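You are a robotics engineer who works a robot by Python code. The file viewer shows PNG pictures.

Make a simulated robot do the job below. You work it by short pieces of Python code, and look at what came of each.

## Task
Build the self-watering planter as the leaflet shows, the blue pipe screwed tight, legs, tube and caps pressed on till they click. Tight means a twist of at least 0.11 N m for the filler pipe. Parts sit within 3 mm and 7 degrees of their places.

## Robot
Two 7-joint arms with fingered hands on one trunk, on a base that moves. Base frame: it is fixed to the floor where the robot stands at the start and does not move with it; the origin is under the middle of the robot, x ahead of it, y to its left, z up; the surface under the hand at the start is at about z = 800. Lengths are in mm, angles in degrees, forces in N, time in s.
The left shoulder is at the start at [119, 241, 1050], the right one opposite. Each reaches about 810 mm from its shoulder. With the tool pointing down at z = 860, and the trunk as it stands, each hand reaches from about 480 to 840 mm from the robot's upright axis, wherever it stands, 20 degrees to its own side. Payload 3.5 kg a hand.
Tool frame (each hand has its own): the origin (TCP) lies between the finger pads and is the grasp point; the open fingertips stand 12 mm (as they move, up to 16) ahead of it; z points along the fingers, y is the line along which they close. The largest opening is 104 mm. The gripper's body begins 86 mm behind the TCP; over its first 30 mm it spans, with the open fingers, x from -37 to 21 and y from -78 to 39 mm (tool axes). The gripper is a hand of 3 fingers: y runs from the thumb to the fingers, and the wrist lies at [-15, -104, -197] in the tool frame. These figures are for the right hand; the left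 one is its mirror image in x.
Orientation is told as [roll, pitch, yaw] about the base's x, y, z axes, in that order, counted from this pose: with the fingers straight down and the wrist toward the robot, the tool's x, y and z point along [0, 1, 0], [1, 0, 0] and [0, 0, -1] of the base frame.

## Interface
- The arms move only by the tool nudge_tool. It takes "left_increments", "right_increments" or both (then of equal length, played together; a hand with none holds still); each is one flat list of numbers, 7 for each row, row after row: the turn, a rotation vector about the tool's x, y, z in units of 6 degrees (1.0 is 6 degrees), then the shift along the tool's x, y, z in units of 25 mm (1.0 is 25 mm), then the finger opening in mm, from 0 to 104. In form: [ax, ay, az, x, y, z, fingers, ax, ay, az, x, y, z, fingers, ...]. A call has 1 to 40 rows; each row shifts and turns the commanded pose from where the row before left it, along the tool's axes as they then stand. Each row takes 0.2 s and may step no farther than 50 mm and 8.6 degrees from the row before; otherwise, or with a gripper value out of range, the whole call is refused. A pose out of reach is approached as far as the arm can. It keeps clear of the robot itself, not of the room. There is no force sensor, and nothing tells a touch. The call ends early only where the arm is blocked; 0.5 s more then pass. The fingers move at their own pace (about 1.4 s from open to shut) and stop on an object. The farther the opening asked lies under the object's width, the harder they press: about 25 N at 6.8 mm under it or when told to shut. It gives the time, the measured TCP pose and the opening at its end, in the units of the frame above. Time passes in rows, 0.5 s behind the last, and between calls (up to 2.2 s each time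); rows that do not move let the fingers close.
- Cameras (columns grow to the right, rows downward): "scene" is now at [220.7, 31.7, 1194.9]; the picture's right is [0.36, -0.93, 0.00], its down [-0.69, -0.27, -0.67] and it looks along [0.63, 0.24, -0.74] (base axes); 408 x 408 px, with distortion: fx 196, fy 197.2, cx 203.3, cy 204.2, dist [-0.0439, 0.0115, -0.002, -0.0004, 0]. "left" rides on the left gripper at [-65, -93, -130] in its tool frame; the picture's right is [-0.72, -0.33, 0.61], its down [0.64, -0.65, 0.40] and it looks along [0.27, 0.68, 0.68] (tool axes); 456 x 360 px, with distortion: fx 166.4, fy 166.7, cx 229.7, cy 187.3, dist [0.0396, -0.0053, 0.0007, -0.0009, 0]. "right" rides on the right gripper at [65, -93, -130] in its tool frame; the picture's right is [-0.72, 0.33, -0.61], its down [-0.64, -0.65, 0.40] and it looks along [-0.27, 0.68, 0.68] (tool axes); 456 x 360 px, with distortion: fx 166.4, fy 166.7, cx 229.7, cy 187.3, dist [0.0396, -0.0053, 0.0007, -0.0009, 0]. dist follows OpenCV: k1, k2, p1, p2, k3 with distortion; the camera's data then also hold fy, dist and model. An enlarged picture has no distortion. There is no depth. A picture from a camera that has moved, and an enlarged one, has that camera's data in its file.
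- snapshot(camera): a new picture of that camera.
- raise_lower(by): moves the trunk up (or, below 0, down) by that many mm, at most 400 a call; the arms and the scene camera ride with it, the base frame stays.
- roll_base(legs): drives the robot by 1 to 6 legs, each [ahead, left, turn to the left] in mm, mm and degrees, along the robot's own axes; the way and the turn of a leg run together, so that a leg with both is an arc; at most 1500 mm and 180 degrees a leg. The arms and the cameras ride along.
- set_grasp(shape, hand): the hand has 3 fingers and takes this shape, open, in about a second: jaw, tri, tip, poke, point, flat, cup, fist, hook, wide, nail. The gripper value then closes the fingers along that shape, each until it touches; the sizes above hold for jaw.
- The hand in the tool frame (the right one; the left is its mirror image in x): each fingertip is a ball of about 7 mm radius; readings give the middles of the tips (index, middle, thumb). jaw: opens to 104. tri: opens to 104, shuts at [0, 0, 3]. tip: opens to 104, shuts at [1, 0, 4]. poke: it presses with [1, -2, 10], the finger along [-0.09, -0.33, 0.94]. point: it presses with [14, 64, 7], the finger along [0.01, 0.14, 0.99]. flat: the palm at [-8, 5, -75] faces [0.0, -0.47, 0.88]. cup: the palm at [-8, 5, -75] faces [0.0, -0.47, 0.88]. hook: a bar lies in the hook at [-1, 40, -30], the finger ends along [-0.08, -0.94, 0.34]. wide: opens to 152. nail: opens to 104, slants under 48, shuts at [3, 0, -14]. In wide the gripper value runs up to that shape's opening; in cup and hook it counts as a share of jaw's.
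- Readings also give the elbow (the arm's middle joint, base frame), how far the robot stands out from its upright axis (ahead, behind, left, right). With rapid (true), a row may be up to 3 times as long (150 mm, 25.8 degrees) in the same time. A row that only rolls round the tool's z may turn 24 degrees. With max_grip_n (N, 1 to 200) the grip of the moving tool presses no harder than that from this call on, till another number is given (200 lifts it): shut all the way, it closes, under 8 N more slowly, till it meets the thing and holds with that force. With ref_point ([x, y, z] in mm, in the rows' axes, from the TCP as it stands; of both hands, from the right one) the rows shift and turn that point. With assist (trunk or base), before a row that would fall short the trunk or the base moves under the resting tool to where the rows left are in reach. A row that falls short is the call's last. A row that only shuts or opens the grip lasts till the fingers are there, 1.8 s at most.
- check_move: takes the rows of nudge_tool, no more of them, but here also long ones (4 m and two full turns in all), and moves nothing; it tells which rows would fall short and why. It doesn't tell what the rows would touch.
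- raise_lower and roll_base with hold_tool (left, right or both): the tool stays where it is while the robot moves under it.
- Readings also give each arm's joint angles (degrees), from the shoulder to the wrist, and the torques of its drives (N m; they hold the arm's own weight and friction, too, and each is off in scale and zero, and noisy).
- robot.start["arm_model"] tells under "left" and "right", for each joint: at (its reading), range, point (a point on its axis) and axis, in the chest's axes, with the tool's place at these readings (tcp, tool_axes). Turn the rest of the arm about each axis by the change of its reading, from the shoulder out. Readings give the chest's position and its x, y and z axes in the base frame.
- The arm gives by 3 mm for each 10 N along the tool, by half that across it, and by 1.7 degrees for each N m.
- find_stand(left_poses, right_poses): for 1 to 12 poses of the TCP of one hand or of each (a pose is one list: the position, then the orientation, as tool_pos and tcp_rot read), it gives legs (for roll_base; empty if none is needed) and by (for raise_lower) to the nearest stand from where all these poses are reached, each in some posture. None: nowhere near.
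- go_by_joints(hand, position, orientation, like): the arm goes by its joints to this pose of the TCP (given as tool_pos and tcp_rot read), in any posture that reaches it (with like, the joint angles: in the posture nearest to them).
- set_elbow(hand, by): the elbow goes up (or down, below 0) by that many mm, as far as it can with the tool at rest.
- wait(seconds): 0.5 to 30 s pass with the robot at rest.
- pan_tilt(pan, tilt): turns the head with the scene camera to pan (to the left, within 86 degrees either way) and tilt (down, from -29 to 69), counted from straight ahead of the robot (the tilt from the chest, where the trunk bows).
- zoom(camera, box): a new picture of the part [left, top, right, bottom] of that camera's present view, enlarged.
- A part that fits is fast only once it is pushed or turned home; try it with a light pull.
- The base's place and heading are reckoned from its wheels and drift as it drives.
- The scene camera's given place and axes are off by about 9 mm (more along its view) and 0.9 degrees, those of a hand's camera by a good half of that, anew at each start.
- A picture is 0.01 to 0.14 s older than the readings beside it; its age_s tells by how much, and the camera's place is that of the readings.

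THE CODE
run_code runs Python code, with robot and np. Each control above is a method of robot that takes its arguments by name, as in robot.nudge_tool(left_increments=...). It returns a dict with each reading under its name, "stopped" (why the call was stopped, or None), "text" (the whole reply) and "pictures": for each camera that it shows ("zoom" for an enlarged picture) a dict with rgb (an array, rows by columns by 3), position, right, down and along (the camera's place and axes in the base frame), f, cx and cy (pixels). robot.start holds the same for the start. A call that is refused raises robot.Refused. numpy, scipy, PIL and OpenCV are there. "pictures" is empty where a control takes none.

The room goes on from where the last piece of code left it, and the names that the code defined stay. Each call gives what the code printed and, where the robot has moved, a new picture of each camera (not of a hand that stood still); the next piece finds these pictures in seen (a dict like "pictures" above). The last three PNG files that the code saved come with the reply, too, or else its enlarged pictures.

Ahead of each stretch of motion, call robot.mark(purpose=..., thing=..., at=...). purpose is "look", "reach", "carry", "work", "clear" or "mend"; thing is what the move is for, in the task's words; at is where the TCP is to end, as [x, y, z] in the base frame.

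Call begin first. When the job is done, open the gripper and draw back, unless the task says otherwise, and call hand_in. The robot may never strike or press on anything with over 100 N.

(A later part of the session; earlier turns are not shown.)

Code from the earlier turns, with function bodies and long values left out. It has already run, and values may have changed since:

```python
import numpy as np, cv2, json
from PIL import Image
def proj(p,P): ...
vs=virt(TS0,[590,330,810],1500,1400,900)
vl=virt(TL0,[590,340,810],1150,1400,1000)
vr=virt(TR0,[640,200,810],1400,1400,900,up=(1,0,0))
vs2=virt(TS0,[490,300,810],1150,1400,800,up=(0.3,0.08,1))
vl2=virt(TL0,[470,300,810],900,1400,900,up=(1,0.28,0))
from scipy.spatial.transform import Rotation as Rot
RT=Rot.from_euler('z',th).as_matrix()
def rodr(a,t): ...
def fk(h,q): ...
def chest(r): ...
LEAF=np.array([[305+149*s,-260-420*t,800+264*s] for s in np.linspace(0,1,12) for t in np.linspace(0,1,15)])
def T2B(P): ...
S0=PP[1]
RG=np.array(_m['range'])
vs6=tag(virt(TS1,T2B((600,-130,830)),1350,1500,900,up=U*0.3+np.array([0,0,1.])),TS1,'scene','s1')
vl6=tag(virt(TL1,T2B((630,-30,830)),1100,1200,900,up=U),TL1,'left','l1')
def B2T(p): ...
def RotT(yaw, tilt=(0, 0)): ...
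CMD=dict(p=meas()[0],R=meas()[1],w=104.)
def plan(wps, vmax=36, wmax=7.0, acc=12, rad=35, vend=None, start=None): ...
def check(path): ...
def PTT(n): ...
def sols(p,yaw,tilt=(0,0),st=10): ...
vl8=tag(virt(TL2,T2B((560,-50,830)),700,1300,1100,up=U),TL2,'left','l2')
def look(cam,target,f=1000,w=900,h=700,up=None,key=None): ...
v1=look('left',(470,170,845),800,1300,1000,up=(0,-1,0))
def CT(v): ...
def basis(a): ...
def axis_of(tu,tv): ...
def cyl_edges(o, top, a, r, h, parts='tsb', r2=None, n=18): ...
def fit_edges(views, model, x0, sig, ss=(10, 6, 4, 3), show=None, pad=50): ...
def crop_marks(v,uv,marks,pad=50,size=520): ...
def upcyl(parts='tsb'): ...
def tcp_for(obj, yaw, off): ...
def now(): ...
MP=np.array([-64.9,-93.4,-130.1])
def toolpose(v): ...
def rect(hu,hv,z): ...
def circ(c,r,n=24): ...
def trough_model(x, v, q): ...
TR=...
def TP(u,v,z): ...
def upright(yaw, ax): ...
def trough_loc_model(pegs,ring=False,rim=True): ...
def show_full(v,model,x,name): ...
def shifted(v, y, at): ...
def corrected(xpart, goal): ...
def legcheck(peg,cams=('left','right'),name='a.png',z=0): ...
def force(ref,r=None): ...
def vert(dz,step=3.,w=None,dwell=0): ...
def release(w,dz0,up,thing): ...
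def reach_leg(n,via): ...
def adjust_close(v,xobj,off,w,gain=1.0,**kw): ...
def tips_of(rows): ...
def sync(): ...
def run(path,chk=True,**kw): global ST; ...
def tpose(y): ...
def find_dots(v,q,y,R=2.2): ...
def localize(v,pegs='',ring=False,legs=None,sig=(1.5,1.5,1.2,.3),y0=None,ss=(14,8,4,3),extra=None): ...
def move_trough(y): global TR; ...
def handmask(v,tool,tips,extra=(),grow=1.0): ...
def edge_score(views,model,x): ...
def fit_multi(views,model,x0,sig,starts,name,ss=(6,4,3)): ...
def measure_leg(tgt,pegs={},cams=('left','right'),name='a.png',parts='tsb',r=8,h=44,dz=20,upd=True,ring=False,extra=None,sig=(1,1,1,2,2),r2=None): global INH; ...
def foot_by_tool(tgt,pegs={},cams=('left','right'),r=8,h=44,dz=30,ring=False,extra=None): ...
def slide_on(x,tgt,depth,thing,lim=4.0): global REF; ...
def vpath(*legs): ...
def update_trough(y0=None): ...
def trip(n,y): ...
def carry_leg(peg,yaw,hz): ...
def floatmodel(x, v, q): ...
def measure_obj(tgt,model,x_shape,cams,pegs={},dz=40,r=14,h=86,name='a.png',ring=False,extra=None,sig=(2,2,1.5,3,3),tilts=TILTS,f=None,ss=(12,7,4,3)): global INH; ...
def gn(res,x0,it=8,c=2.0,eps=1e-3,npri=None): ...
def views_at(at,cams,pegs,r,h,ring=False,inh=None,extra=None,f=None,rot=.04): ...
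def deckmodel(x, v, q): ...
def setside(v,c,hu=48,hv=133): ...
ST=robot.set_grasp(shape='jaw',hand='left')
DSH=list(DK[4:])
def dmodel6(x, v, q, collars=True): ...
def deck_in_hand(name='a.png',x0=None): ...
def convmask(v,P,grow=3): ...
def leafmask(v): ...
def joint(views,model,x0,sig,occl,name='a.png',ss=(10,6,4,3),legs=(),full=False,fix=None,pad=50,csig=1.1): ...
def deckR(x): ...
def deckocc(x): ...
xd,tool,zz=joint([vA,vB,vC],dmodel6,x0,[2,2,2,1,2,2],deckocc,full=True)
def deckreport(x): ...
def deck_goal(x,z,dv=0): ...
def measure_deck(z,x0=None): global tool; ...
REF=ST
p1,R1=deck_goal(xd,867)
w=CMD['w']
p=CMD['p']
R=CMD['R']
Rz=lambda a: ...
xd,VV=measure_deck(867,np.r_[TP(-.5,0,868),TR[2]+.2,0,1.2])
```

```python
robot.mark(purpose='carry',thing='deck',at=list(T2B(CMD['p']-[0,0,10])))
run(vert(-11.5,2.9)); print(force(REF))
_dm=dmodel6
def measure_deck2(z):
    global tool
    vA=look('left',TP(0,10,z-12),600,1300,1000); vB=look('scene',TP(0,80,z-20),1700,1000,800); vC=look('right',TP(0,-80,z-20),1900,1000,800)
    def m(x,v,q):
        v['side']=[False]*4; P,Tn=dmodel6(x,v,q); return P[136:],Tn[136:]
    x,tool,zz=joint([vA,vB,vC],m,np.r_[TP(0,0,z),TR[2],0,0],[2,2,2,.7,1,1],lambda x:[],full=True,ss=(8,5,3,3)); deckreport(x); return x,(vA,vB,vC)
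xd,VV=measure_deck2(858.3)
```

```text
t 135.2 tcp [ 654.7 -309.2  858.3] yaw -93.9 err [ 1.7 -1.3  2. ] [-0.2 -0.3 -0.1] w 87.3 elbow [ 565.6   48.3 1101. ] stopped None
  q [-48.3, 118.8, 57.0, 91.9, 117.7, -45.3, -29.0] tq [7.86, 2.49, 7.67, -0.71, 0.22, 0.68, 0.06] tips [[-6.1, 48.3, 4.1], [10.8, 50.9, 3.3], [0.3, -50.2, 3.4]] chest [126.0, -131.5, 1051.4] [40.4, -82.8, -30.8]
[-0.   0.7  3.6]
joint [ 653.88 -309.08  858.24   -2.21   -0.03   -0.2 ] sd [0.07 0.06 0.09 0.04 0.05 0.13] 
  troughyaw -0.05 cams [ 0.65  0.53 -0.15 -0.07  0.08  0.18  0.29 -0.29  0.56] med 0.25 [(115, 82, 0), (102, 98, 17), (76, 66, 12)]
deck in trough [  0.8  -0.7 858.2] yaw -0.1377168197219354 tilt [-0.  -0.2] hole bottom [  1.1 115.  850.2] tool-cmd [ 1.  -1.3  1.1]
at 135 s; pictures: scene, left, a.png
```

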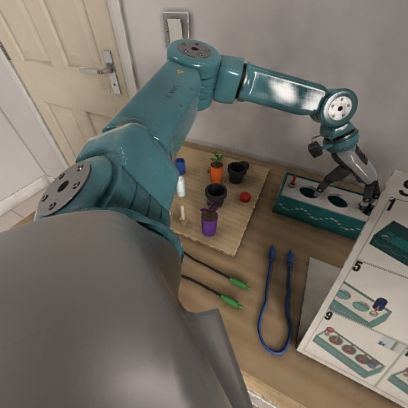

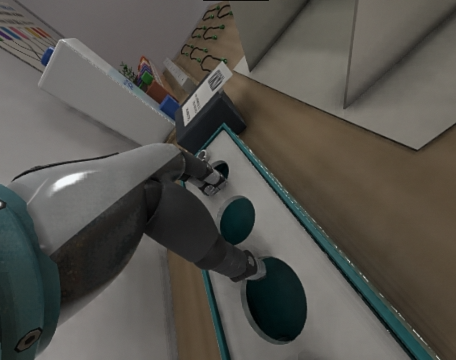

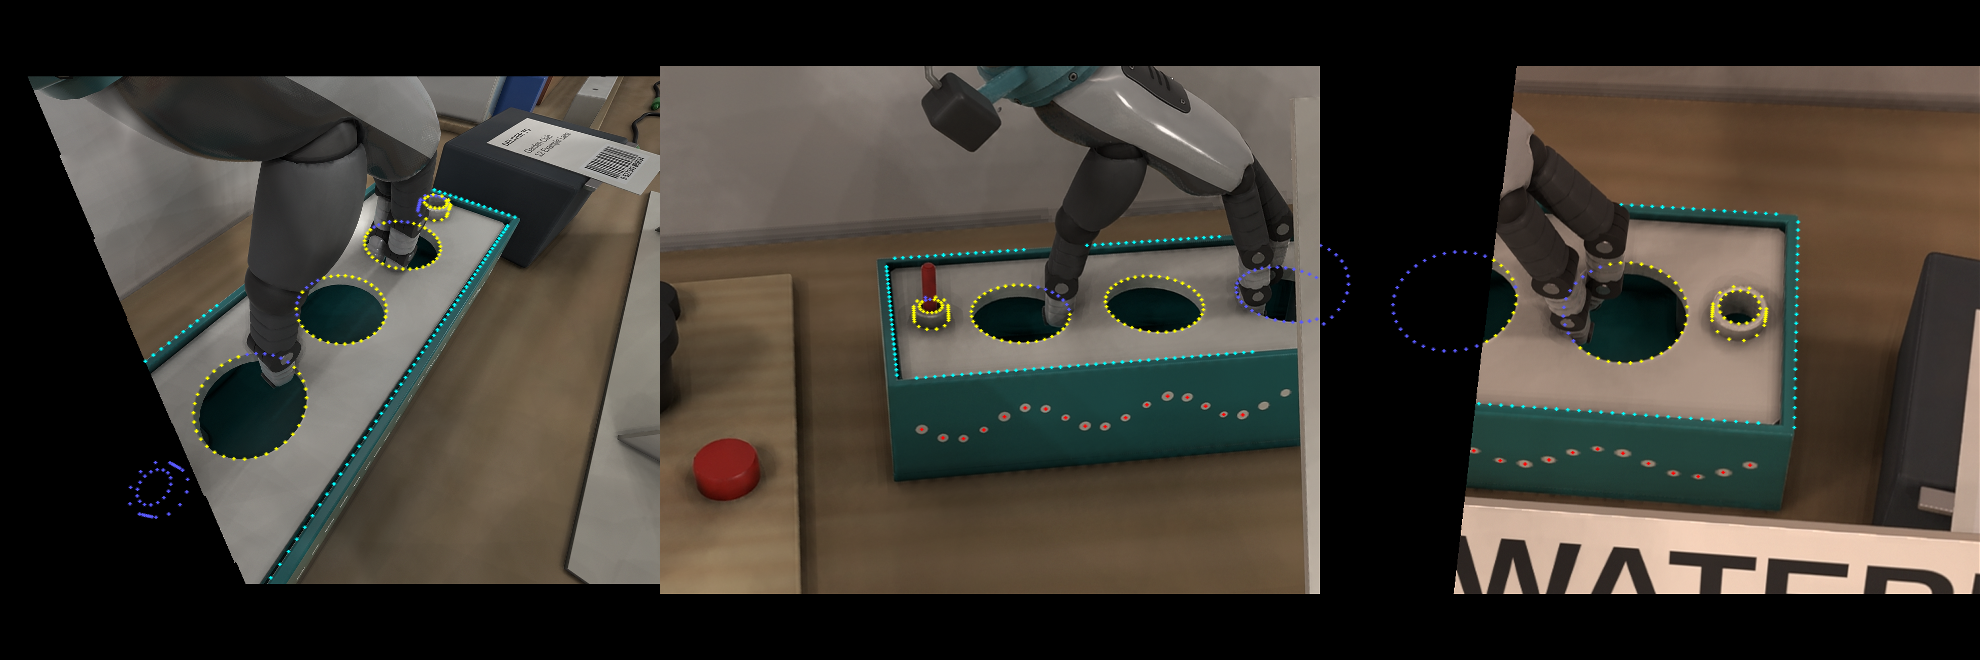

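```python
robot.mark(purpose='clear',thing='deck',at=list(T2B(CMD['p']+[0,0,80])))
p=CMD['p']+[0,0,1]; R=CMD['R']
run([(p,R,101)]+plan([(p+[0,0,45],None,101),(np.array([640,-280,945.]),-90,70)],start=dict(p=p,R=R,w=101),vmax=28,acc=9,rad=18),max_grip_n=200)
vk=look('scene',(600,30,840),1700,1400,900); vk['mask']=None
for v in(vl,vs,vl2,vs2,vr,vl8,v1,vl6,vs6): v['mask']=None
OB={}
def fit_up(n,views,x0,parts='tsb',name=None,taper=False):
    m=(lambda x,v,q: cyl_edges(q['position'],x[:3],np.array([0,0,1.]),x[3],x[4],parts,x[5])) if taper else upcyl(parts)
    print(n,end=' '); OB[n]=fit_edges(views,m,x0,[2,2,2,2,4]+[3]*taper,ss=(12,7,4,3),show=name); return OB[n]
fit_up('blue',[vl,vs,vk],np.r_[PTT('blue'),14.5,46],name='a.png')
fit_up('tube',[vl,vs,vk,v1],np.r_[PTT('tube'),12,56],name='b.png')
fit_up('red',[vl8,vs,vk,vl6],np.r_[PTT('red'),16,12])
fit_up('black',[vl,vr,vl6],np.r_[PTT('black'),18,12],name='c.png')
```

```text
t 138.1 tcp [ 642.6 -280.   943.8] yaw -90.1 err [ 2.6  0.  -1.2] [-0.  -0.1 -0.1] w 72.0 elbow [ 552.    81.6 1124. ] stopped None
  q [-34.3, 113.5, 57.4, 97.0, 116.8, -56.9, -19.9] tq [7.0, 4.1, 8.39, -1.56, 0.43, 0.55, 0.04] tips [[-5.9, 41.2, 5.2], [11.1, 42.9, 3.8], [-0.1, -41.6, 3.4]] chest [126.1, -131.6, 1051.3] [40.4, -82.8, -30.8]
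blue fit [640.8  136.68 853.47  14.68  44.39] sd [0.1  0.04 0.13 0.04 0.16] n 216 med 0.36
tube fit [551.03  84.66 863.27  12.22  54.31] sd [0.04 0.03 0.08 0.03 0.14] n 278 med 0.32
red fit [610.59 -87.1  821.1   15.28  11.83] sd [0.07 0.03 0.14 0.03 0.17] n 288 med 0.34
black fit [755.84 -38.62 820.79  18.01  11.64] sd [0.09 0.04 0.16 0.04 0.2 ] n 205 med 0.13
at 138 s; pictures: scene, left, a.png, b.png, c.png
```

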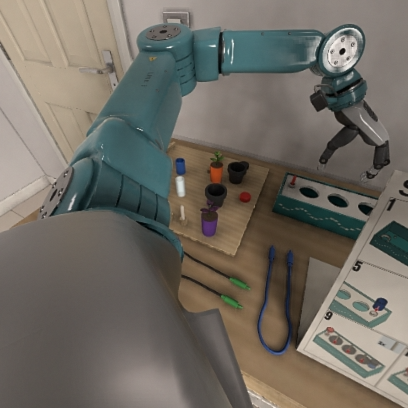

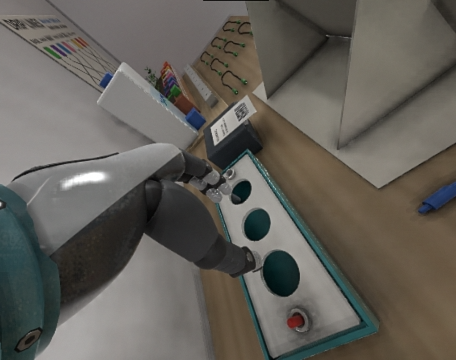

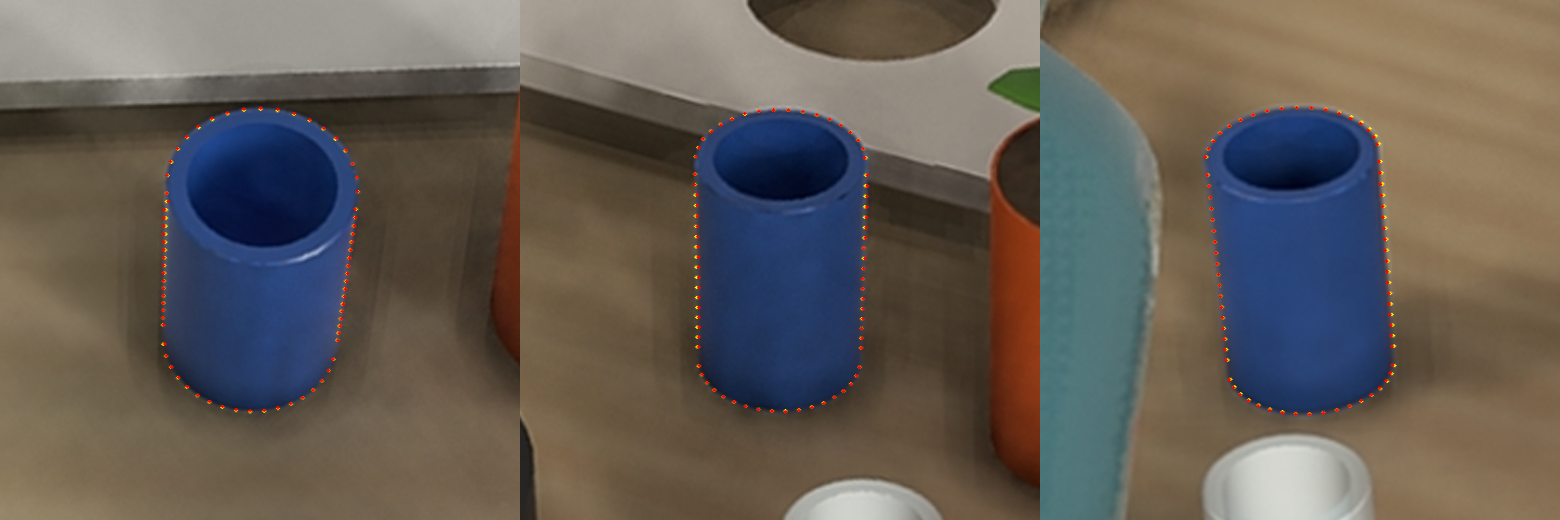

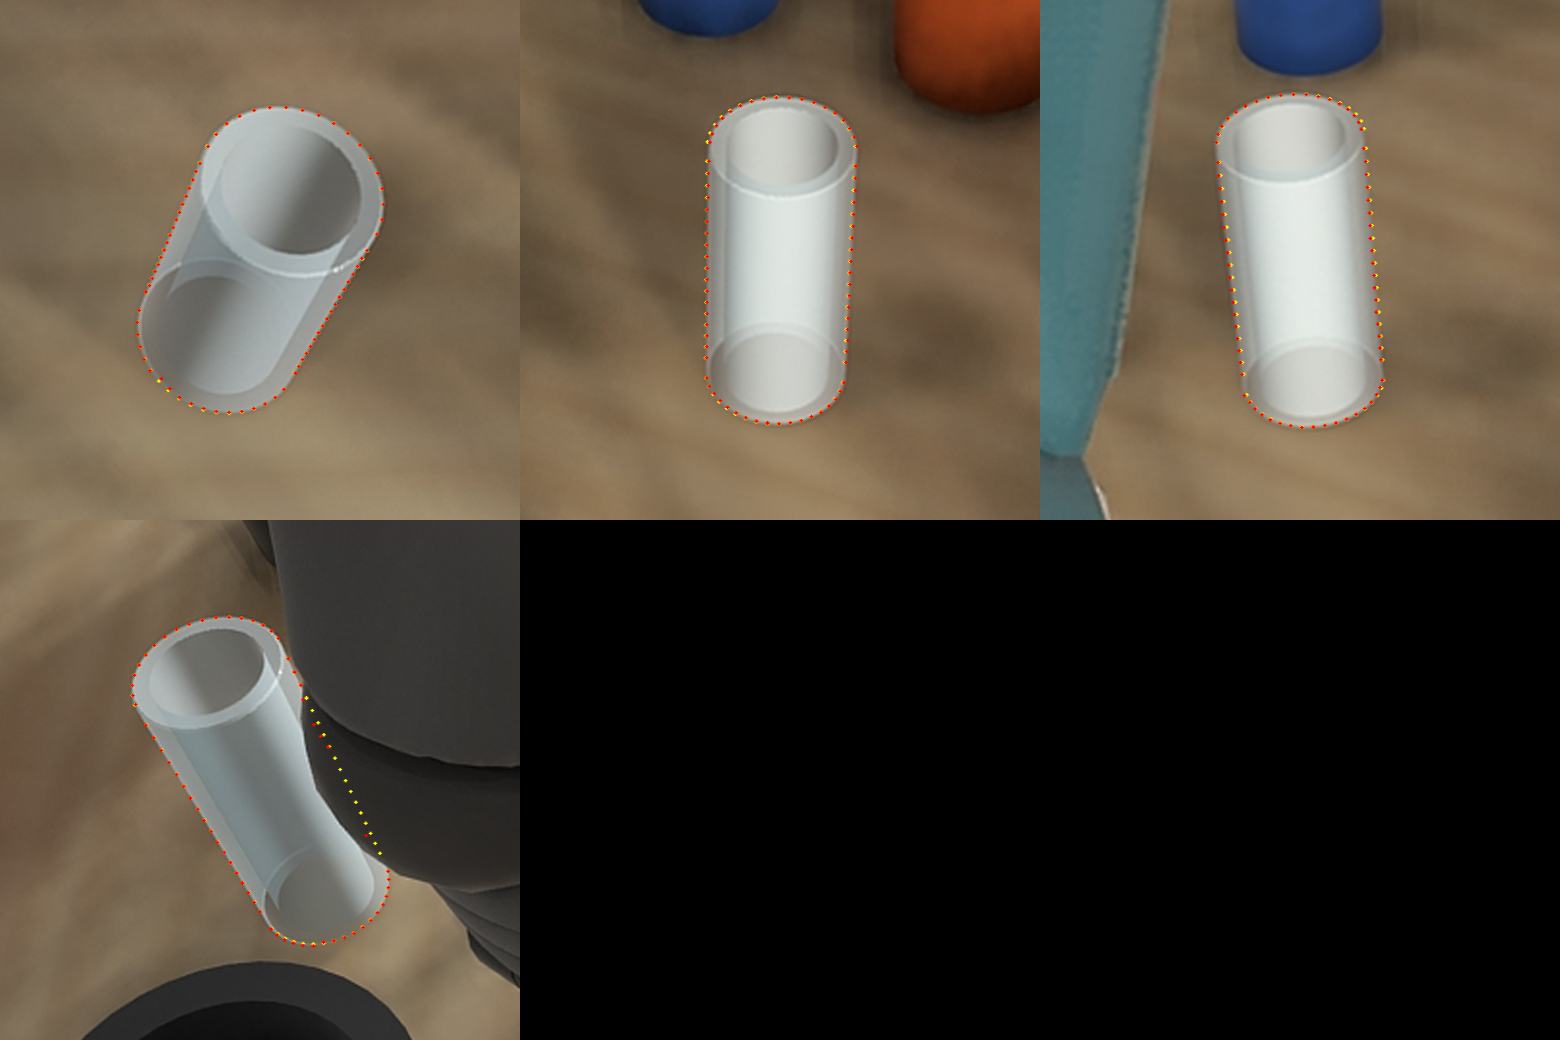

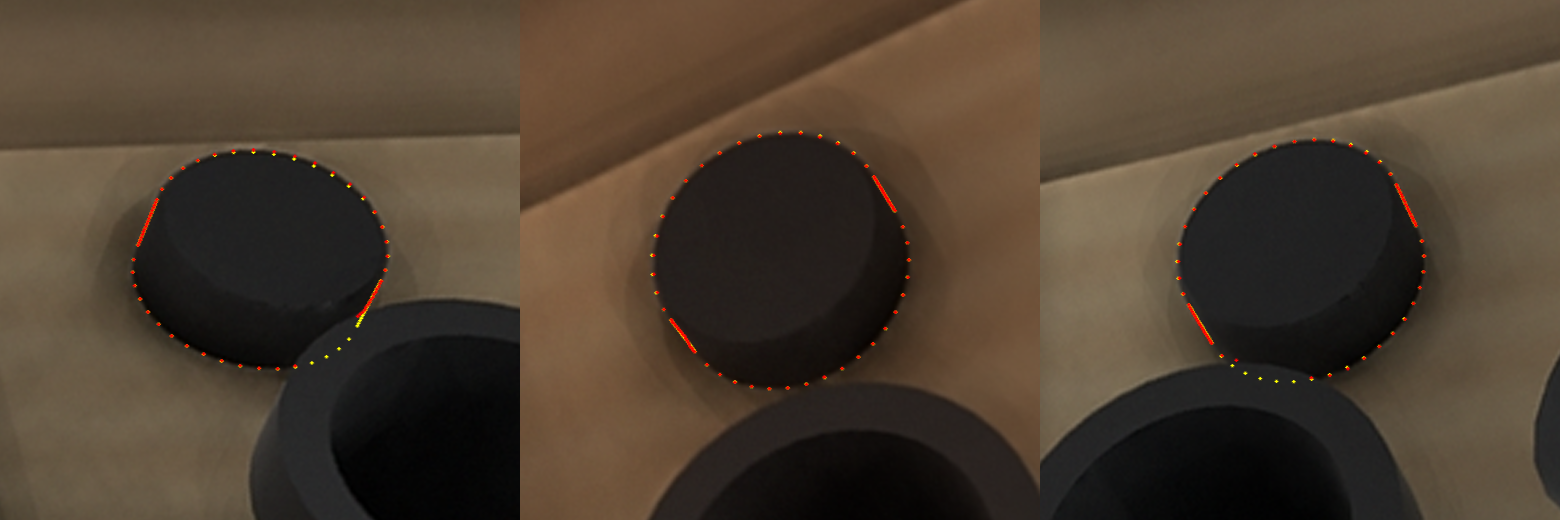

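```python
bt=np.array([640.8,136.7,853.7]); yb=-55; g=tcp_for(bt,yb,[2.2,0,-6.5])
pa=plan([((590,-60,948),-75,50),((592,70,945),-62,48),(g+[0,0,62],yb,46),(g,yb,46)],rad=[50,40,25],vmax=40,vend=5)
cR=TP(0.6,-116.4,858.3)
rest=[(g+[0,0,70],RotT(yb),20),(np.array([590,60,935.]),RotT(-55),20),(np.array([590,-100,945.]),RotT(-45),20),(np.array([640,-300,945.]),RotT(-25),20),(cR+[0,0,75],RotT(-5),20),(cR+[0,0,40],RotT(-5),20)]+[(cR+[0,0,40],RotT(y),20) for y in(-35,-65,-95,-110,-120,-125,-90,-50,-5)]
print(len(pa),check(pa+rest))
for y in(0,-10): print(y); sols(cR+[0,0,40],y,st=20)
```

```text
17 left hand would fall short: row 22, 23, 29, 32 (row 22: joint 2 at its end (1 is at the shoulder); short by 14.0 mm and 2.0 degrees; another posture of the arm reaches the last pose; with assist the robot looks for a place from which the rows are in reach)
left fingertips at the last pose, as now bent (base frame): [[785.0, -225.0, 894.0], [784.0, -208.0, 894.0], [702.0, -235.0, 895.0]]
0
   -20 [  76.  -21.   14.   79.  -52. -101.   26.] elbow [ 374.2 -269.7  923.6]
   0 [  74.   -9.   -3.   79.  -35. -110.   35.] elbow [ 420.2 -239.8  911.3]
   60 [  91.   23.  -54.   79.   28. -112.   77.] elbow [ 534.5 -152.5  985.2]
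   80 [ 103.   28.  -75.   79.   46. -104.   88.] elbow [ 549.4 -135.9 1036.7]
   100 [117.  29. -97.  79.  63. -94.  95.] elbow [ 548.3 -129.7 1092.5]
   120 [ 130.   25. -119.   79.   77.  -81.  100.] elbow [ 531.3 -134.5 1145.9]
   140 [ 140.   17. -139.   79.   92.  -68.  101.] elbow [ 500.6 -149.9 1190.3]
-10
   -20 [  74.  -20.   14.   83.  -46. -100.   16.] elbow [ 377.4 -264.2  915.2]
   0 [  73.   -7.   -2.   83.  -28. -108.   27.] elbow [ 425.  -231.3  902.7]
   20 [  75.    5.  -18.   83.   -9. -113.   41.] elbow [ 471.9 -196.2  910.8]
   40 [  80.   17.  -34.   83.   12. -112.   56.] elbow [ 512.6 -163.1  938.2]
   60 [  90.   26.  -53.   83.   31. -107.   69.] elbow [ 542.  -136.   981.8]
   80 [103.  32. -75.  83.  48. -99.  80.] elbow [ 556.7 -118.2 1036.4]
   100 [118.  32. -98.  83.  63. -87.  88.] elbow [ 554.8 -111.8 1095.2]
   120 [ 132.   28. -121.   83.   77.  -75.   93.] elbow [ 536.7 -117.6 1151.2]
   140 [ 142.   20. -141.   83.   91.  -61.   95.] elbow [ 504.4 -134.9 1197.7]
at 138 s; pictures: scene
```

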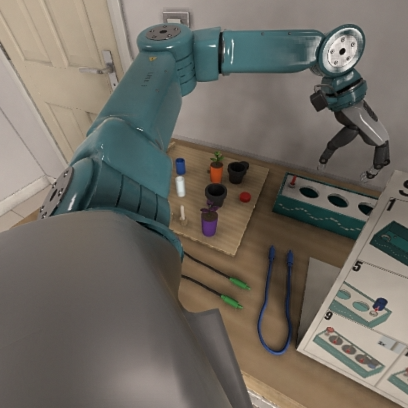

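```python
robot.mark(purpose='reach',thing='blue pipe',at=list(T2B(g))); run(pa)
def see_between(n,dz=-15,parts='tsb',name='a.png',f=1000):
    o=OB[n]; v=look('left',o[:3]+[0,0,dz],f,800,700); v['mask']=handmask(v,toolpose(v),ST['left_fingertips'],grow=1.02)
    m=(lambda x,v,q: cyl_edges(q['position'],x[:3],np.array([0,0,1.]),x[3],x[4],parts,x[5])) if len(o)>5 else upcyl(parts)
    x=fit_edges([v],m,o,[2,2,1.0]+[.01]*(len(o)-3),show=name,pad=110,ss=(14,8,4,3)); return v,x
v,xo=see_between('blue'); print(toolpose(v)[1].T@(xo[:3]-toolpose(v)[0]))
```

```text
t 141.9 tcp [640.  133.4 845.9] yaw -54.9 err [ 1.  -2.1 -1.3] [-0.1 -0.1  0.1] w 46.6 elbow [344.3 250.5 915.1] stopped None
  q [-31.4, 44.4, 84.1, 105.3, 89.9, -91.3, -36.3] tq [-0.95, 5.77, 6.46, 1.92, 0.5, 0.6, 0.1] tips [[-6.3, 30.1, 3.8], [11.2, 31.4, 3.6], [-0.5, -32.5, 2.8]] chest [126.3, -131.1, 1051.6] [40.4, -82.8, -30.8]
fit [640.56 138.01 853.18  14.68  44.39] sd [0.15 0.07 0.2  0.01 0.01] n 58 med 0.24
[ 2.5 -2.6 -7.9]
at 142 s; pictures: scene, left, a.png
```

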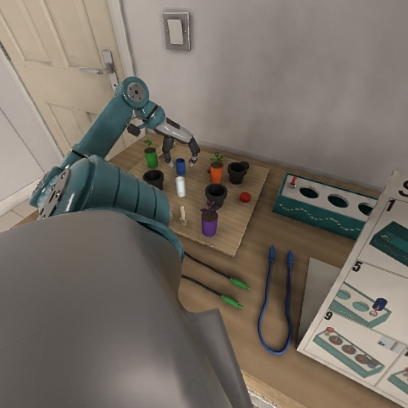

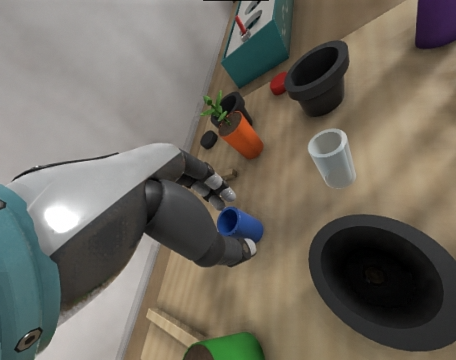

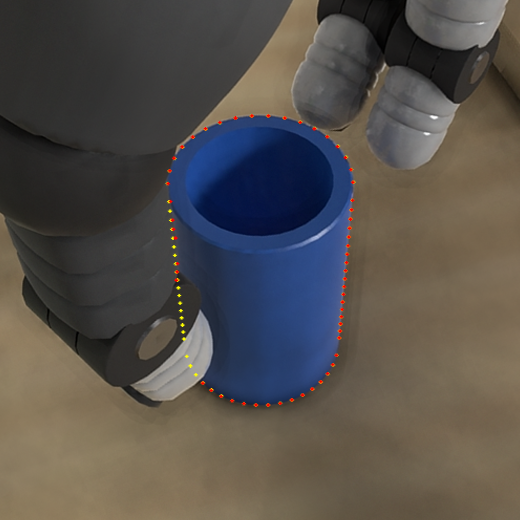

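```python
Cc0,CR0=chest(ST); Cc0=B2T(Cc0); CR0=RT.T@CR0
def sim(q0,poses,k=0.0,wl=0.0,sub=8,W=None):
    q=np.array(q0,float); out=[]; t,R,_,_=fk('left',q); pp=Cc0+CR0@t; RR=CR0@R; mid=RG.mean(1); hw=(RG[:,1]-RG[:,0])/2; W=np.ones(7) if W is None else W
    for p2,R2 in poses:
        n=max(sub,int(np.linalg.norm(p2-pp)/5)); rv=Rot.from_matrix(R2@RR.T).as_rotvec()
        for s in np.arange(1,n+1)/n:
            p=CR0.T@(pp+(p2-pp)*s-Cc0); Rg=CR0.T@Rot.from_rotvec(rv*s).as_matrix()@RR
            for it in range(2):
                t,R,pts,axs=fk('left',q); e=np.r_[(p-t)/300,Rot.from_matrix(Rg@R.T).as_rotvec()]; J=np.r_[np.cross(axs,t-pts).T/300,axs.T]; free=np.ones(7)
                for kk in range(3):
                    Jf=J*free*W; Jp=Jf.T@np.linalg.inv(Jf@Jf.T+1e-5*np.eye(6)); x=(q-mid)/hw
                    g=-(k*x+wl*x**7)*free; dq=np.degrees(W*(Jp@e+(np.eye(7)-Jp@Jf)@g*(it==0)))*free
                    bad=((q<=RG[:,0]+1e-6)&(dq<0))|((q>=RG[:,1]-1e-6)&(dq>0))
                    if not bad.any(): break
                    free=free*~bad
                q=np.clip(q+dq,RG[:,0],RG[:,1])
        pp,RR=p2,R2; pts=fk('left',q)[2]; out.append((q.copy(),Cc0+CR0@pts[3],Cc0+CR0@pts[5]))
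    return out
def W_(l): return [(np.array(p,float),RotT(y)) for p,y in l]
cases=[([-34.3,113.5,57.4,97,116.8,-56.9,-19.9],[(p,R) for p,R,w in pa],[-31.4,44.4,84.1,105.3,89.9,-91.3,-36.3],915),
([-27.7,77.8,65.5,50.1,107.1,-101.9,-89.4],W_([((736,156,910),-92),((736,126,942),-92),((722,-130,943),-92),((653,-302,938),-93.7),((653,-308,912),-93.7)]),[-43.4,119,60,89.6,120.9,-53.6,-28.3],1117),
([82,65.8,-14.6,125.5,81.2,-115.2,42.7],W_([((585,-60,940),-62)]),[81.1,123.2,-55.9,130.8,110.9,-53.5,-4],1126),
([-44,102.6,60.3,88.3,131.1,-60.4,-58.3],W_([((650,-150,928),-98),((620,-40,932),-88),((545,165,926),-77),((460,274,900),-70),((460,274,848),-70)]),[-50.6,21.4,101,99,109.2,-106.5,-75.5],951),
([-32,90.4,66.3,101.6,111,-71.3,-25.5],W_([((722,-40,950),-90),((728,150,925),-92),((728,156,854),-92)]),[-24,75.4,65,53,104,-103,-87.9],1002),
([107.1,146.7,-91,117,125.2,-97.6,-99.9],W_([((459,156,925),-120),((560,60,935),-108),((625,-60,932),-102),((640,-150,925),-102)]),[93.3,88.4,-63.1,101.5,116.9,-75.8,-41.6],1055)]
for k,wl in[(0,0),(.005,0),(.02,0),(0,.02),(0,.08)]:
    print(k,wl)
    for q0,ps,qe,ze in cases:
        o=sim(q0,ps,k,wl)[-1]; print('   ',(o[0]-qe).round(),round(o[1][2]),ze)
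```

```text
0 0
    [ 12.  -1.  -1.  -0.  -6. -10.  -1.] 883 915
    [-1. -0.  1.  1. -1.  0.  1.] 1116 1117
    [-64. -68. 110.  -0. -26. -61.   8.] 892 1126
    [ 5.  1.  4. -0. -3. -6.  2.] 928 951
    [-5.  1.  4. -0.  2. -0. -0.] 1006 1002
    [-4.  0.  6. -0. -0. -1.  0.] 1051 1055
0.005 0
    [ 20.  -1.  -1.  -0. -11. -16.  -2.] 866 915
    [  8.   2. -12.   1.   6.   5.  -3.] 1139 1117
    [-64. -68. 110.  -0. -26. -61.   8.] 892 1126
    [ 5.  1.  4. -0. -3. -6.  2.] 927 951
    [ 9. -1. -1. -0. -6. -4.  1.] 992 1002
    [-8. -0. 10. -0. -0. -1.  0.] 1050 1055
0.02 0
    [ 22.  -2.  -1.  -0. -12. -18.  -2.] 862 915
    [ 14.   6. -22.   1.  14.   9.  -8.] 1159 1117
    [-64. -68. 110.  -0. -26. -61.   8.] 892 1126
    [ 6.  1.  4. -0. -4. -7.  2.] 924 951
    [ 18.  -2.  -4.  -0. -12.  -7.   1.] 982 1002
    [-16.  -0.  17.  -0.  -0.  -1.   0.] 1049 1055
0 0.02
    [ 3. -0.  0. -0. -1. -3. -0.] 905 915
    [ 1.  0. -2.  1.  0.  1.  0.] 1120 1117
    [-64. -68. 110.  -0. -26. -62.   8.] 892 1126
    [ 3.  1.  3. -0. -1. -4.  1.] 936 951
    [-4.  1.  3. -0.  2. -0. -0.] 1005 1002
    [-4.  0.  5. -0. -0. -1.  0.] 1051 1055
0 0.08
    [-4.  0.  1. -0.  2.  2. -0.] 923 915
    [ 4.  1. -6.  1.  2.  2. -1.] 1127 1117
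    [ 2. -0. -1. -0. -0. -2.  0.] 1116 1126
    [-2. -0.  0. -0.  2.  1. -1.] 955 951
    [-5.  1.  4. -0.  2. -0. -0.] 1006 1002
    [ 0.  0.  1. -0.  0. -1.  0.] 1052 1055
at 142 s; pictures: none, as the robot has not moved
```

```python
OBS={'orange':(650.8,18.3,27,918),'green':(632,242,27,918),'purple':(463,-41,30,918),'potA':(537,165,30,856),'potB':(679,-36,30,856),'potC':(557,-19,30,856),'tube':(551,85,13,864),'w1':(460,106,9,871),'w2':(460,66,9,871),'w3':(459,26,9,871)}
def clearance(path,q0=None,verbose=True):
    o=sim(q0 or ST['left_joint angles'],[(p,R) for p,R,w in path],0,.08,sub=4); S=Cc0+CR0@S0; worst={}; qp=np.array(q0 or ST['left_joint angles']); jump=0
    for (q,E,Wr),(p,R,w) in zip(o,path):
        jump=max(jump,np.abs(q-qp).max()); qp=q; t=np.linspace(0,1,10)[:,None]
        parts=[('upper',S+(E-S)*t,55),('elbow',E[None],62),('fore',E+(Wr-E)*t,45),('wrist',Wr[None],58),('cam',(p+R@MP)[None],32)]
        for nm,P,r in parts:
            for k,(u,v_,rr,zt) in OBS.items():
                d=np.hypot(np.maximum(np.hypot(P[:,0]-u,P[:,1]-v_)-rr,0),np.maximum(P[:,2]-zt,0)).min()-r; worst[(nm,k)]=min(worst.get((nm,k),1e9),d)
            d=np.linalg.norm(P[:,None]-LEAF[None],axis=2).min()-r; worst[(nm,'leaf')]=min(worst.get((nm,'leaf'),1e9),d)
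    w=sorted(worst.items(),key=lambda a:a[1])[:3]
    if verbose: print('clear',[(k,round(d)) for k,d in w],'min elbow z',round(min(e[1][2] for e in o)),'max joint step',round(jump),'end q',o[-1][0].round())
    return w[0][1],o
adjust_close(v,xo[:3],[2.2,-0.3,-7.0],18,max_grip_n=15)
INH=(np.array([2.2,0,37.]),np.array([0,0,-1.])); p=CMD['p']
for yp in(-22,-5):
    hov=tcp_for(cR+[0,0,8+14],yp,INH[0])
    pa=plan([(p+[0,0,75],None,None),((590,60,940),-58,None),((590,-100,948),-52,None),((635,-300,948),-35,None),(hov+[0,4,28],yp,None),(hov,yp,None)],rad=[30,40,60,60,20],vmax=40,vend=6)
    print(yp,len(pa),check(pa)[:140]); clearance(pa)
```

```text
obj in tool [ 2.5 -2.6 -7.9] shift [-1.   2.1  0.9]
t 143.3 tcp [639.4 134.9 848.3] yaw -54.9 err [ 1.4 -2.6  0.2] [-0.1 -0.1  0.1] w 23.8 elbow [344.5 250.1 914.9] stopped None
  q [-31.5, 44.4, 84.6, 105.2, 90.1, -91.7, -36.5] tq [-1.14, 6.13, 6.5, 1.69, 0.55, 0.54, 0.1] tips [[-5.8, 18.4, 4.0], [11.3, 18.0, 2.6], [-0.4, -17.6, 2.5]] chest [126.3, -131.1, 1051.6] [40.4, -82.8, -30.8]
-22 21 every row is in reach
left fingertips at the last pose, as now bent (base frame): [[761.0, -237.0, 913.0], [762.0, -220.0, 914.0], [725.0, -
clear [(('cam', 'leaf'), 28), (('wrist', 'leaf'), 57), (('fore', 'leaf'), 70)] min elbow z 918 max joint step 10 end q [-49. 147.  66.  85.  74. -72.  80.]
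-5 22 left hand would fall short: row 19, 20 (row 19: joint 2 at its end (1 is at the shoulder); short by 5.0 mm and 1.0 degrees; another posture 
clear [(('cam', 'leaf'), 29), (('elbow', 'leaf'), 46), (('upper', 'leaf'), 53)] min elbow z 796 max joint step 260 end q [  40.  -23. -110.  144.    2.   78. -172.]
at 143 s; pictures: scene, left
```

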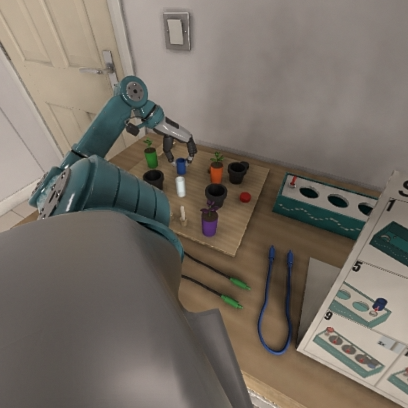

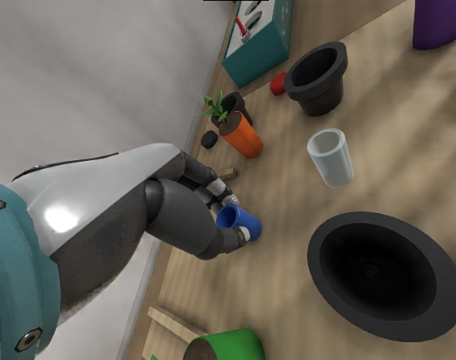

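```python
yp=-27; hov=tcp_for(cR+[0,0,8+13],yp,INH[0])
pa=plan([(p+[0,0,75],None,None),((590,60,940),-60,None),((600,-90,948),-62,None),((655,-260,948),-55,None),(hov+[0,4,28],yp,None),(hov,yp,None)],rad=[30,40,60,60,20],vmax=40,vend=6)
c,_=clearance(pa); assert c>30
robot.mark(purpose='carry',thing='blue pipe',at=list(T2B(cR+[0,0,38]))); run(pa)
DOFF=np.array([.8,-.7,-.14]); DSH[10]=11.0
def deckfeat(d,o,collars='LR',holes=(-1,0,1)):
    Rz=rodr(np.array([0,0,1.]),np.radians(TR[2]+d[2])); c=TP(d[0],d[1],858.3); ol=Rz.T@(o-c); E=[circ((0,k*70,0),25.1,36) for k in holes]
    for ch,(cv,ro,ri,h) in(('L',DSH[5:9]),('R',DSH[9:13])):
        if ch in collars: E+=[circ((0,cv,h),ri,16),cyl_edges(ol,np.array([0,cv,h-.5]),np.array([0,0,1.]),ro,h-.5,'tsb',n=10)]
    return np.vstack([e[0] for e in E])@Rz.T+c,np.vstack([e[1] for e in E])@Rz.T
def DP(v_,z,d=None):
    d=DOFF if d is None else d; return TP(d[0],d[1],z)+rodr(np.array([0,0,1.]),np.radians(TR[2]+d[2]))@np.array([0,v_,0])
def cylpts(x,r,h):
    a=axis_of(x[3],x[4]); e1,e2=basis(a); t=np.linspace(0,6.283,20)[:,None]; ring_=r*(np.cos(t)*e1+np.sin(t)*e2); return np.vstack([x[:3]+ring_,x[:3]+a*h+ring_])
def held_on_deck(tv,z,r,h,cams,collars='LR',holes=(-1,0,1),parts='tsb',ri=None,name='a.png',dz=15,sig=(1.5,1.5,1.5,2.5,2.5),x0=None,fixed=None,upd=True,ss=(12,7,4,3),r2=None,prof=None):
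    # joint fit of the held cylinder, the deck's place and the cameras
    global INH,DOFF,tool
    tgt=DP(tv,z); V_=[look(c,tgt+[0,0,dz],{'left':750,'right':1900,'scene':1600}[c],1100 if c=='left' else 900,900 if c=='left' else 800) for c in cams]
    tl=toolpose(V_[0]); a=tl[1]@INH[1]; x0=np.r_[tl[0]+tl[1]@INH[0]-[.6,0,0],np.degrees(a[:2]/a[2])] if x0 is None else x0
    def m(x,v,q):
        o=q['position']; a=axis_of(x[3],x[4]); E=prof(x,a,o) if prof else [cyl_edges(o,x[:3]+a*h,a,r,h,parts,r2,n=22)]
        if ri: 
            e1,e2=basis(a); t=np.linspace(0,6.283,24,endpoint=False)[:,None]; E.append((x[:3]+a*(h+.3)+ri*(np.cos(t)*e1+np.sin(t)*e2),-np.sin(t)*e1+np.cos(t)*e2))
        Es=[deckfeat(x[5:8],o,collars,holes)]+(fixed(x[5:8],o) if fixed else []); P=np.vstack([e[0] for e in Es]); Tn=np.vstack([e[1] for e in Es])
        # deck points hidden behind the held part are sent out of sight
        if 'hid' not in v:
            mk=convmask(v,cylpts(x,r,h),6); uv=proj(q,P).astype(int); H,W=mk.shape; v['hid']=mk[np.clip(uv[:,1],0,H-1),np.clip(uv[:,0],0,W-1)]
        E.append((P[~v['hid']],Tn[~v['hid']])); return np.vstack([e[0] for e in E]),np.vstack([e[1] for e in E])
    x,tool,zz=joint(V_,m,np.r_[x0,DOFF],list(sig)+[.5,.5,.1],lambda x:[cylpts(x,r,h)],name=None,ss=ss)
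    ims=[]
    for k,v in enumerate(V_):
        q=CT(v); off=zz[1+3*k:4+3*k]; uv=proj(q,m(x,v,q)[0]+off); ims.append(crop_marks(v,proj(q,np.vstack([cylpts(x,r,h),tgt-[0,0,12]])+off),[(uv,(255,255,0))],70,700 if len(V_)<3 else 560))
    Image.fromarray(np.hstack(ims)).save(name)
    DOFF=x[5:8]; inh=(tool[1].T@(x[:3]-tool[0]),tool[1].T@axis_of(*x[3:5]))
    if upd: INH=inh
    print('in hand',inh[0],inh[1][:2]*57.3,'foot-target',x[:3]-DP(tv,z),'tilt',x[3:5],'tool-cmd',tool[0]-CMD['p']); return x[:5],V_
xl,V_=held_on_deck(-115.8,866.4,14.7,44.4,('left','right'),ri=11.6)
```

```text
clear [(('cam', 'leaf'), 50), (('wrist', 'leaf'), 62), (('fore', 'leaf'), 75)] min elbow z 918 max joint step 11 end q [-47. 146.  62.  86.  77. -67.  76.]
t 147.9 tcp [ 647.9 -427.9  917.5] yaw -27.1 err [-0.6 -1.3  1.2] [-0.   0.1 -0.1] w 23.1 elbow [ 553.4  -88.2 1133.9] stopped None
  q [-51.7, 145.2, 69.1, 85.5, 73.0, -71.0, 74.4] tq [10.63, -0.59, 7.59, -1.44, -0.71, 0.35, 0.09] tips [[-5.8, 18.4, 4.0], [11.3, 18.0, 2.6], [1.6, -18.2, 2.1]] chest [126.2, -131.0, 1051.9] [40.4, -82.8, -30.8]
joint [ 650.07 -425.85  880.14    1.09   -1.12    0.84   -0.73   -0.16] sd [0.18 0.07 0.25 0.17 0.12 0.08 0.07 0.05] 
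  troughyaw -0.02 cams [ 2.07  0.59 -0.83  0.44 -0.19  0.1 ] med 0.27 [(176, 81, 12), (122, 66, 12)]
in hand [ 3.9  0.7 37.2] [-0.6  1.4] foot-target [ 0.6 -1.  13.7] tilt [ 1.1 -1.1] tool-cmd [-0.8 -2.3  1. ]
at 148 s; pictures: scene, left, a.png
```

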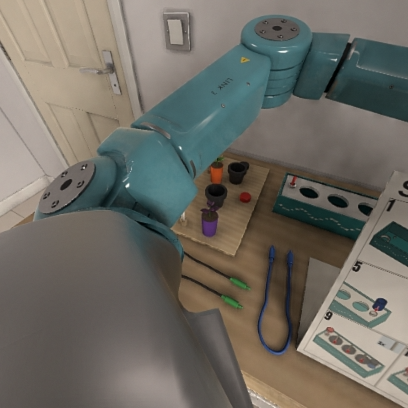

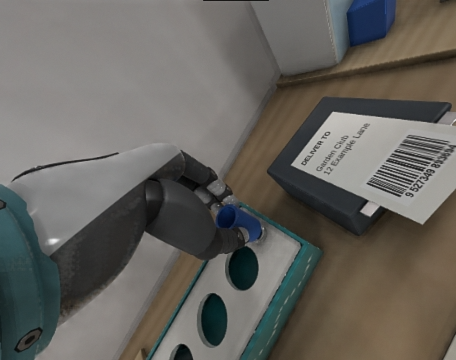

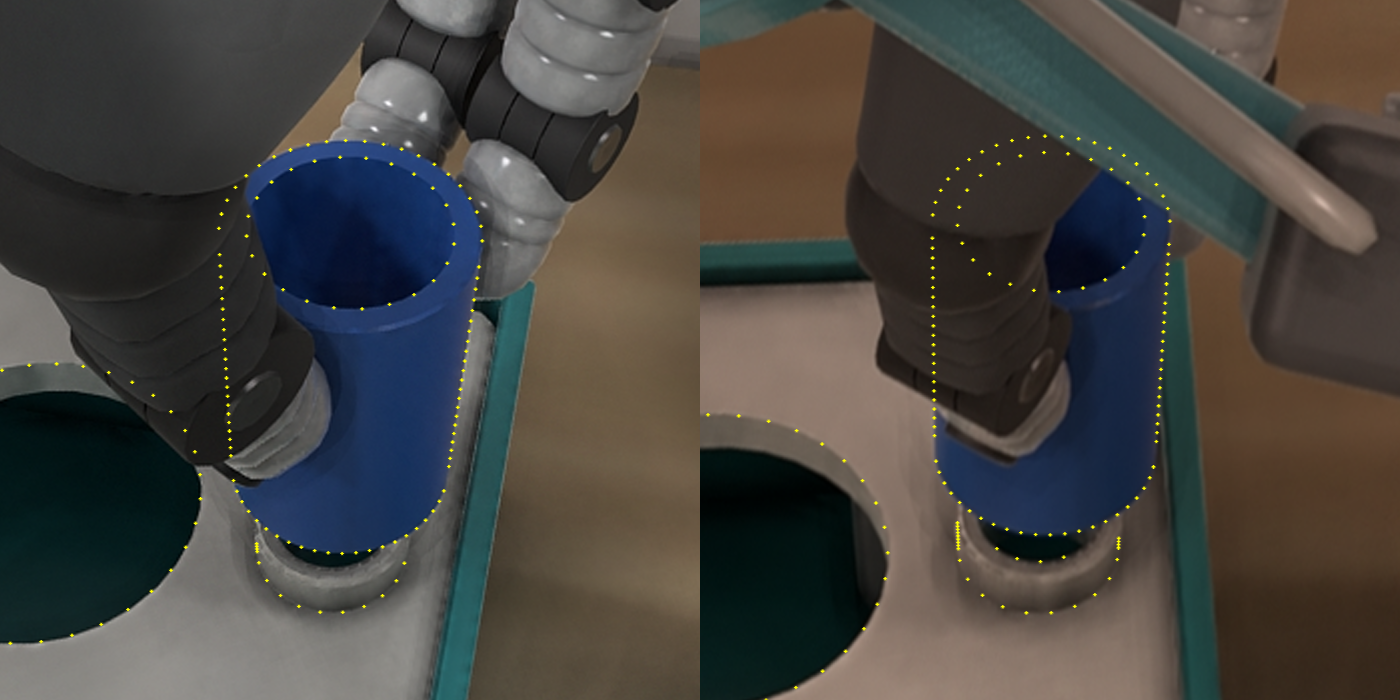

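```python
col=DP(-115.8,866.4); p1,R1=corrected(xl,col+[0,0,2.2])
run(plan([(p1,R1,None)],vmax=7,acc=6,vend=4))
xl,V_=held_on_deck(-115.8,866.4,14.7,44.4,('left','right'),ri=11.6,sig=(1,1,1,1,1),ss=(8,5,3,3))
```

```text
t 148.8 tcp [ 647.6 -427.7  905.1] yaw -27.3 err [ 0.4 -2.8  0.4] [-0.2  0.1 -0.3] w 23.1 elbow [ 557.4  -84.  1127.4] stopped None
  q [-52.2, 143.9, 68.0, 88.8, 69.7, -69.4, 77.9] tq [10.18, -0.56, 7.57, -1.47, -0.68, 0.3, 0.09] tips [[-5.8, 18.4, 4.0], [11.3, 18.0, 2.6], [1.6, -18.2, 2.1]] chest [126.1, -131.0, 1051.9] [40.4, -82.8, -30.8]
joint [ 650.   -424.31  867.94   -0.      0.17    0.83   -0.82   -0.14] sd [0.19 0.07 0.26 0.18 0.12 0.08 0.08 0.05] 
  troughyaw -0.00 cams [ 2.63 -0.84 -1.67  0.3  -0.32  0.32] med 0.25 [(162, 74, 12), (94, 54, 12)]
in hand [ 4.   0.9 37.4] [-0.5  1.5] foot-target [0.6 0.6 1.5] tilt [-0.   0.2] tool-cmd [-0.5 -1.7  0.6]
at 149 s; pictures: scene, left, a.png
```

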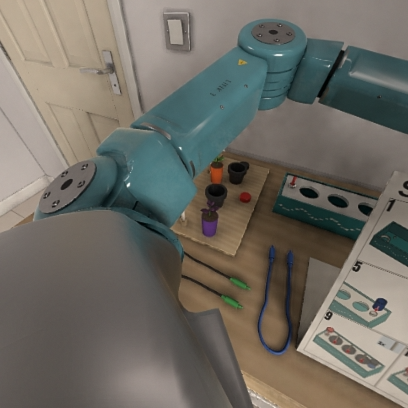

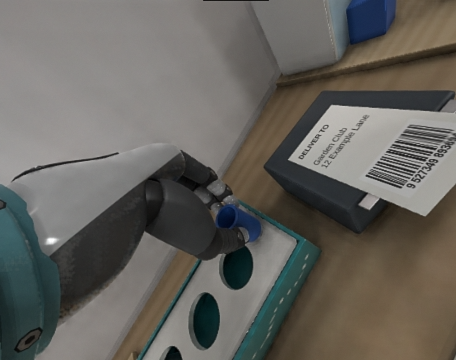

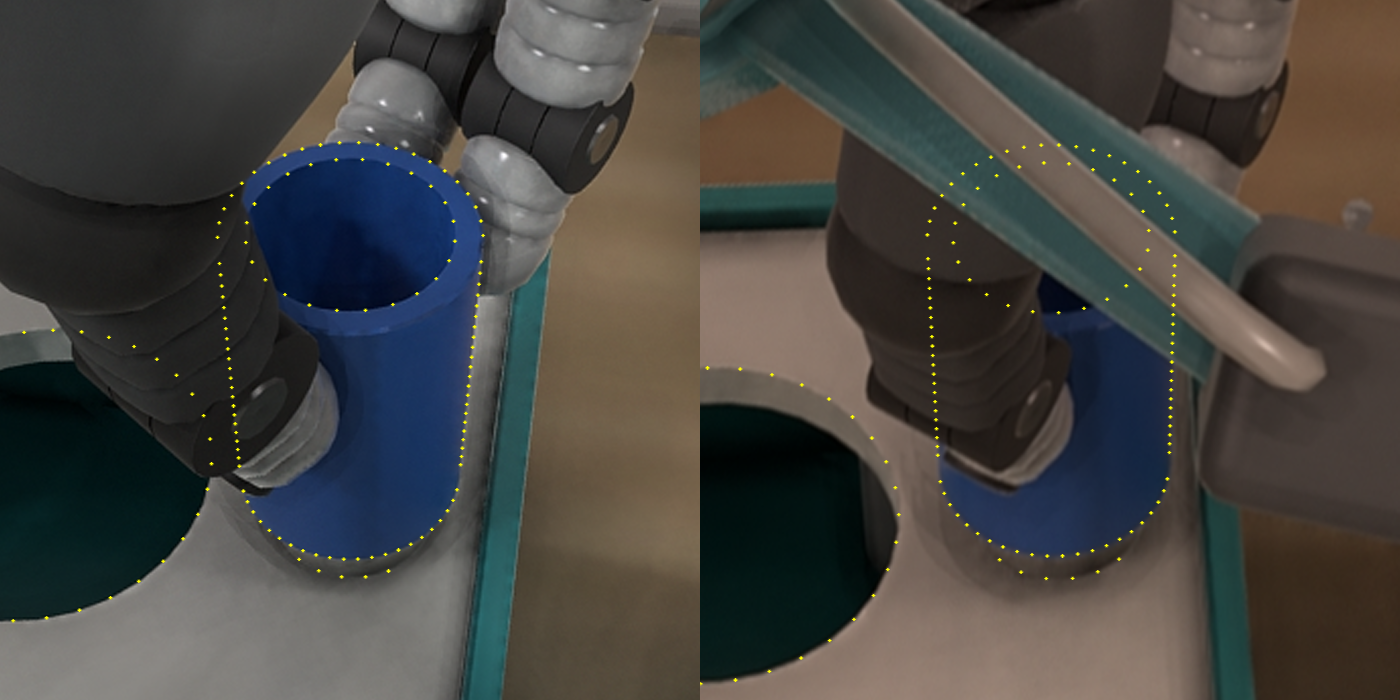

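```python
ok=slide_on(xl,DP(-115.8,866.4),4.0,'blue pipe')
xl,V_=held_on_deck(-115.8,866.4,14.7,44.4,('left','right'),collars='L',ri=11.6,sig=(1,1,1.5,1,1),ss=(8,5,3,3))
```

```text
t 149.7 tcp [ 648.3 -428.   900.1] yaw -27.2 err [ 1.7 -2.5  0.9] [-0.2 -0.2 -0.2] w 23.1 elbow [ 554.2  -82.4 1132.2] stopped None
  q [-52.6, 144.0, 67.7, 89.0, 69.1, -69.0, 78.5] tq [8.29, 0.3, 5.38, -1.12, -0.16, 0.21, 0.1] tips [[-5.8, 18.4, 4.0], [11.3, 18.0, 2.6], [1.6, -18.2, 2.1]] chest [125.9, -129.7, 1053.4] [40.4, -82.8, -30.8]
F [0.2 0.5 4.6]
joint [ 649.17 -424.61  864.5     0.17    0.06    0.35   -0.6    -0.26] sd [0.19 0.07 0.27 0.19 0.13 0.08 0.08 0.06] 
  troughyaw -0.01 cams [ 1.18  0.64 -0.59 -0.97 -0.18 -1.71] med 0.26 [(155, 73, 12), (89, 55, 12)]
in hand [ 4.1  0.7 36.9] [-0.5  1.8] foot-target [ 0.4  0.  -1.9] tilt [0.2 0.1] tool-cmd [-0.8 -1.6  2.3]
at 150 s; pictures: scene, left, a.png
```

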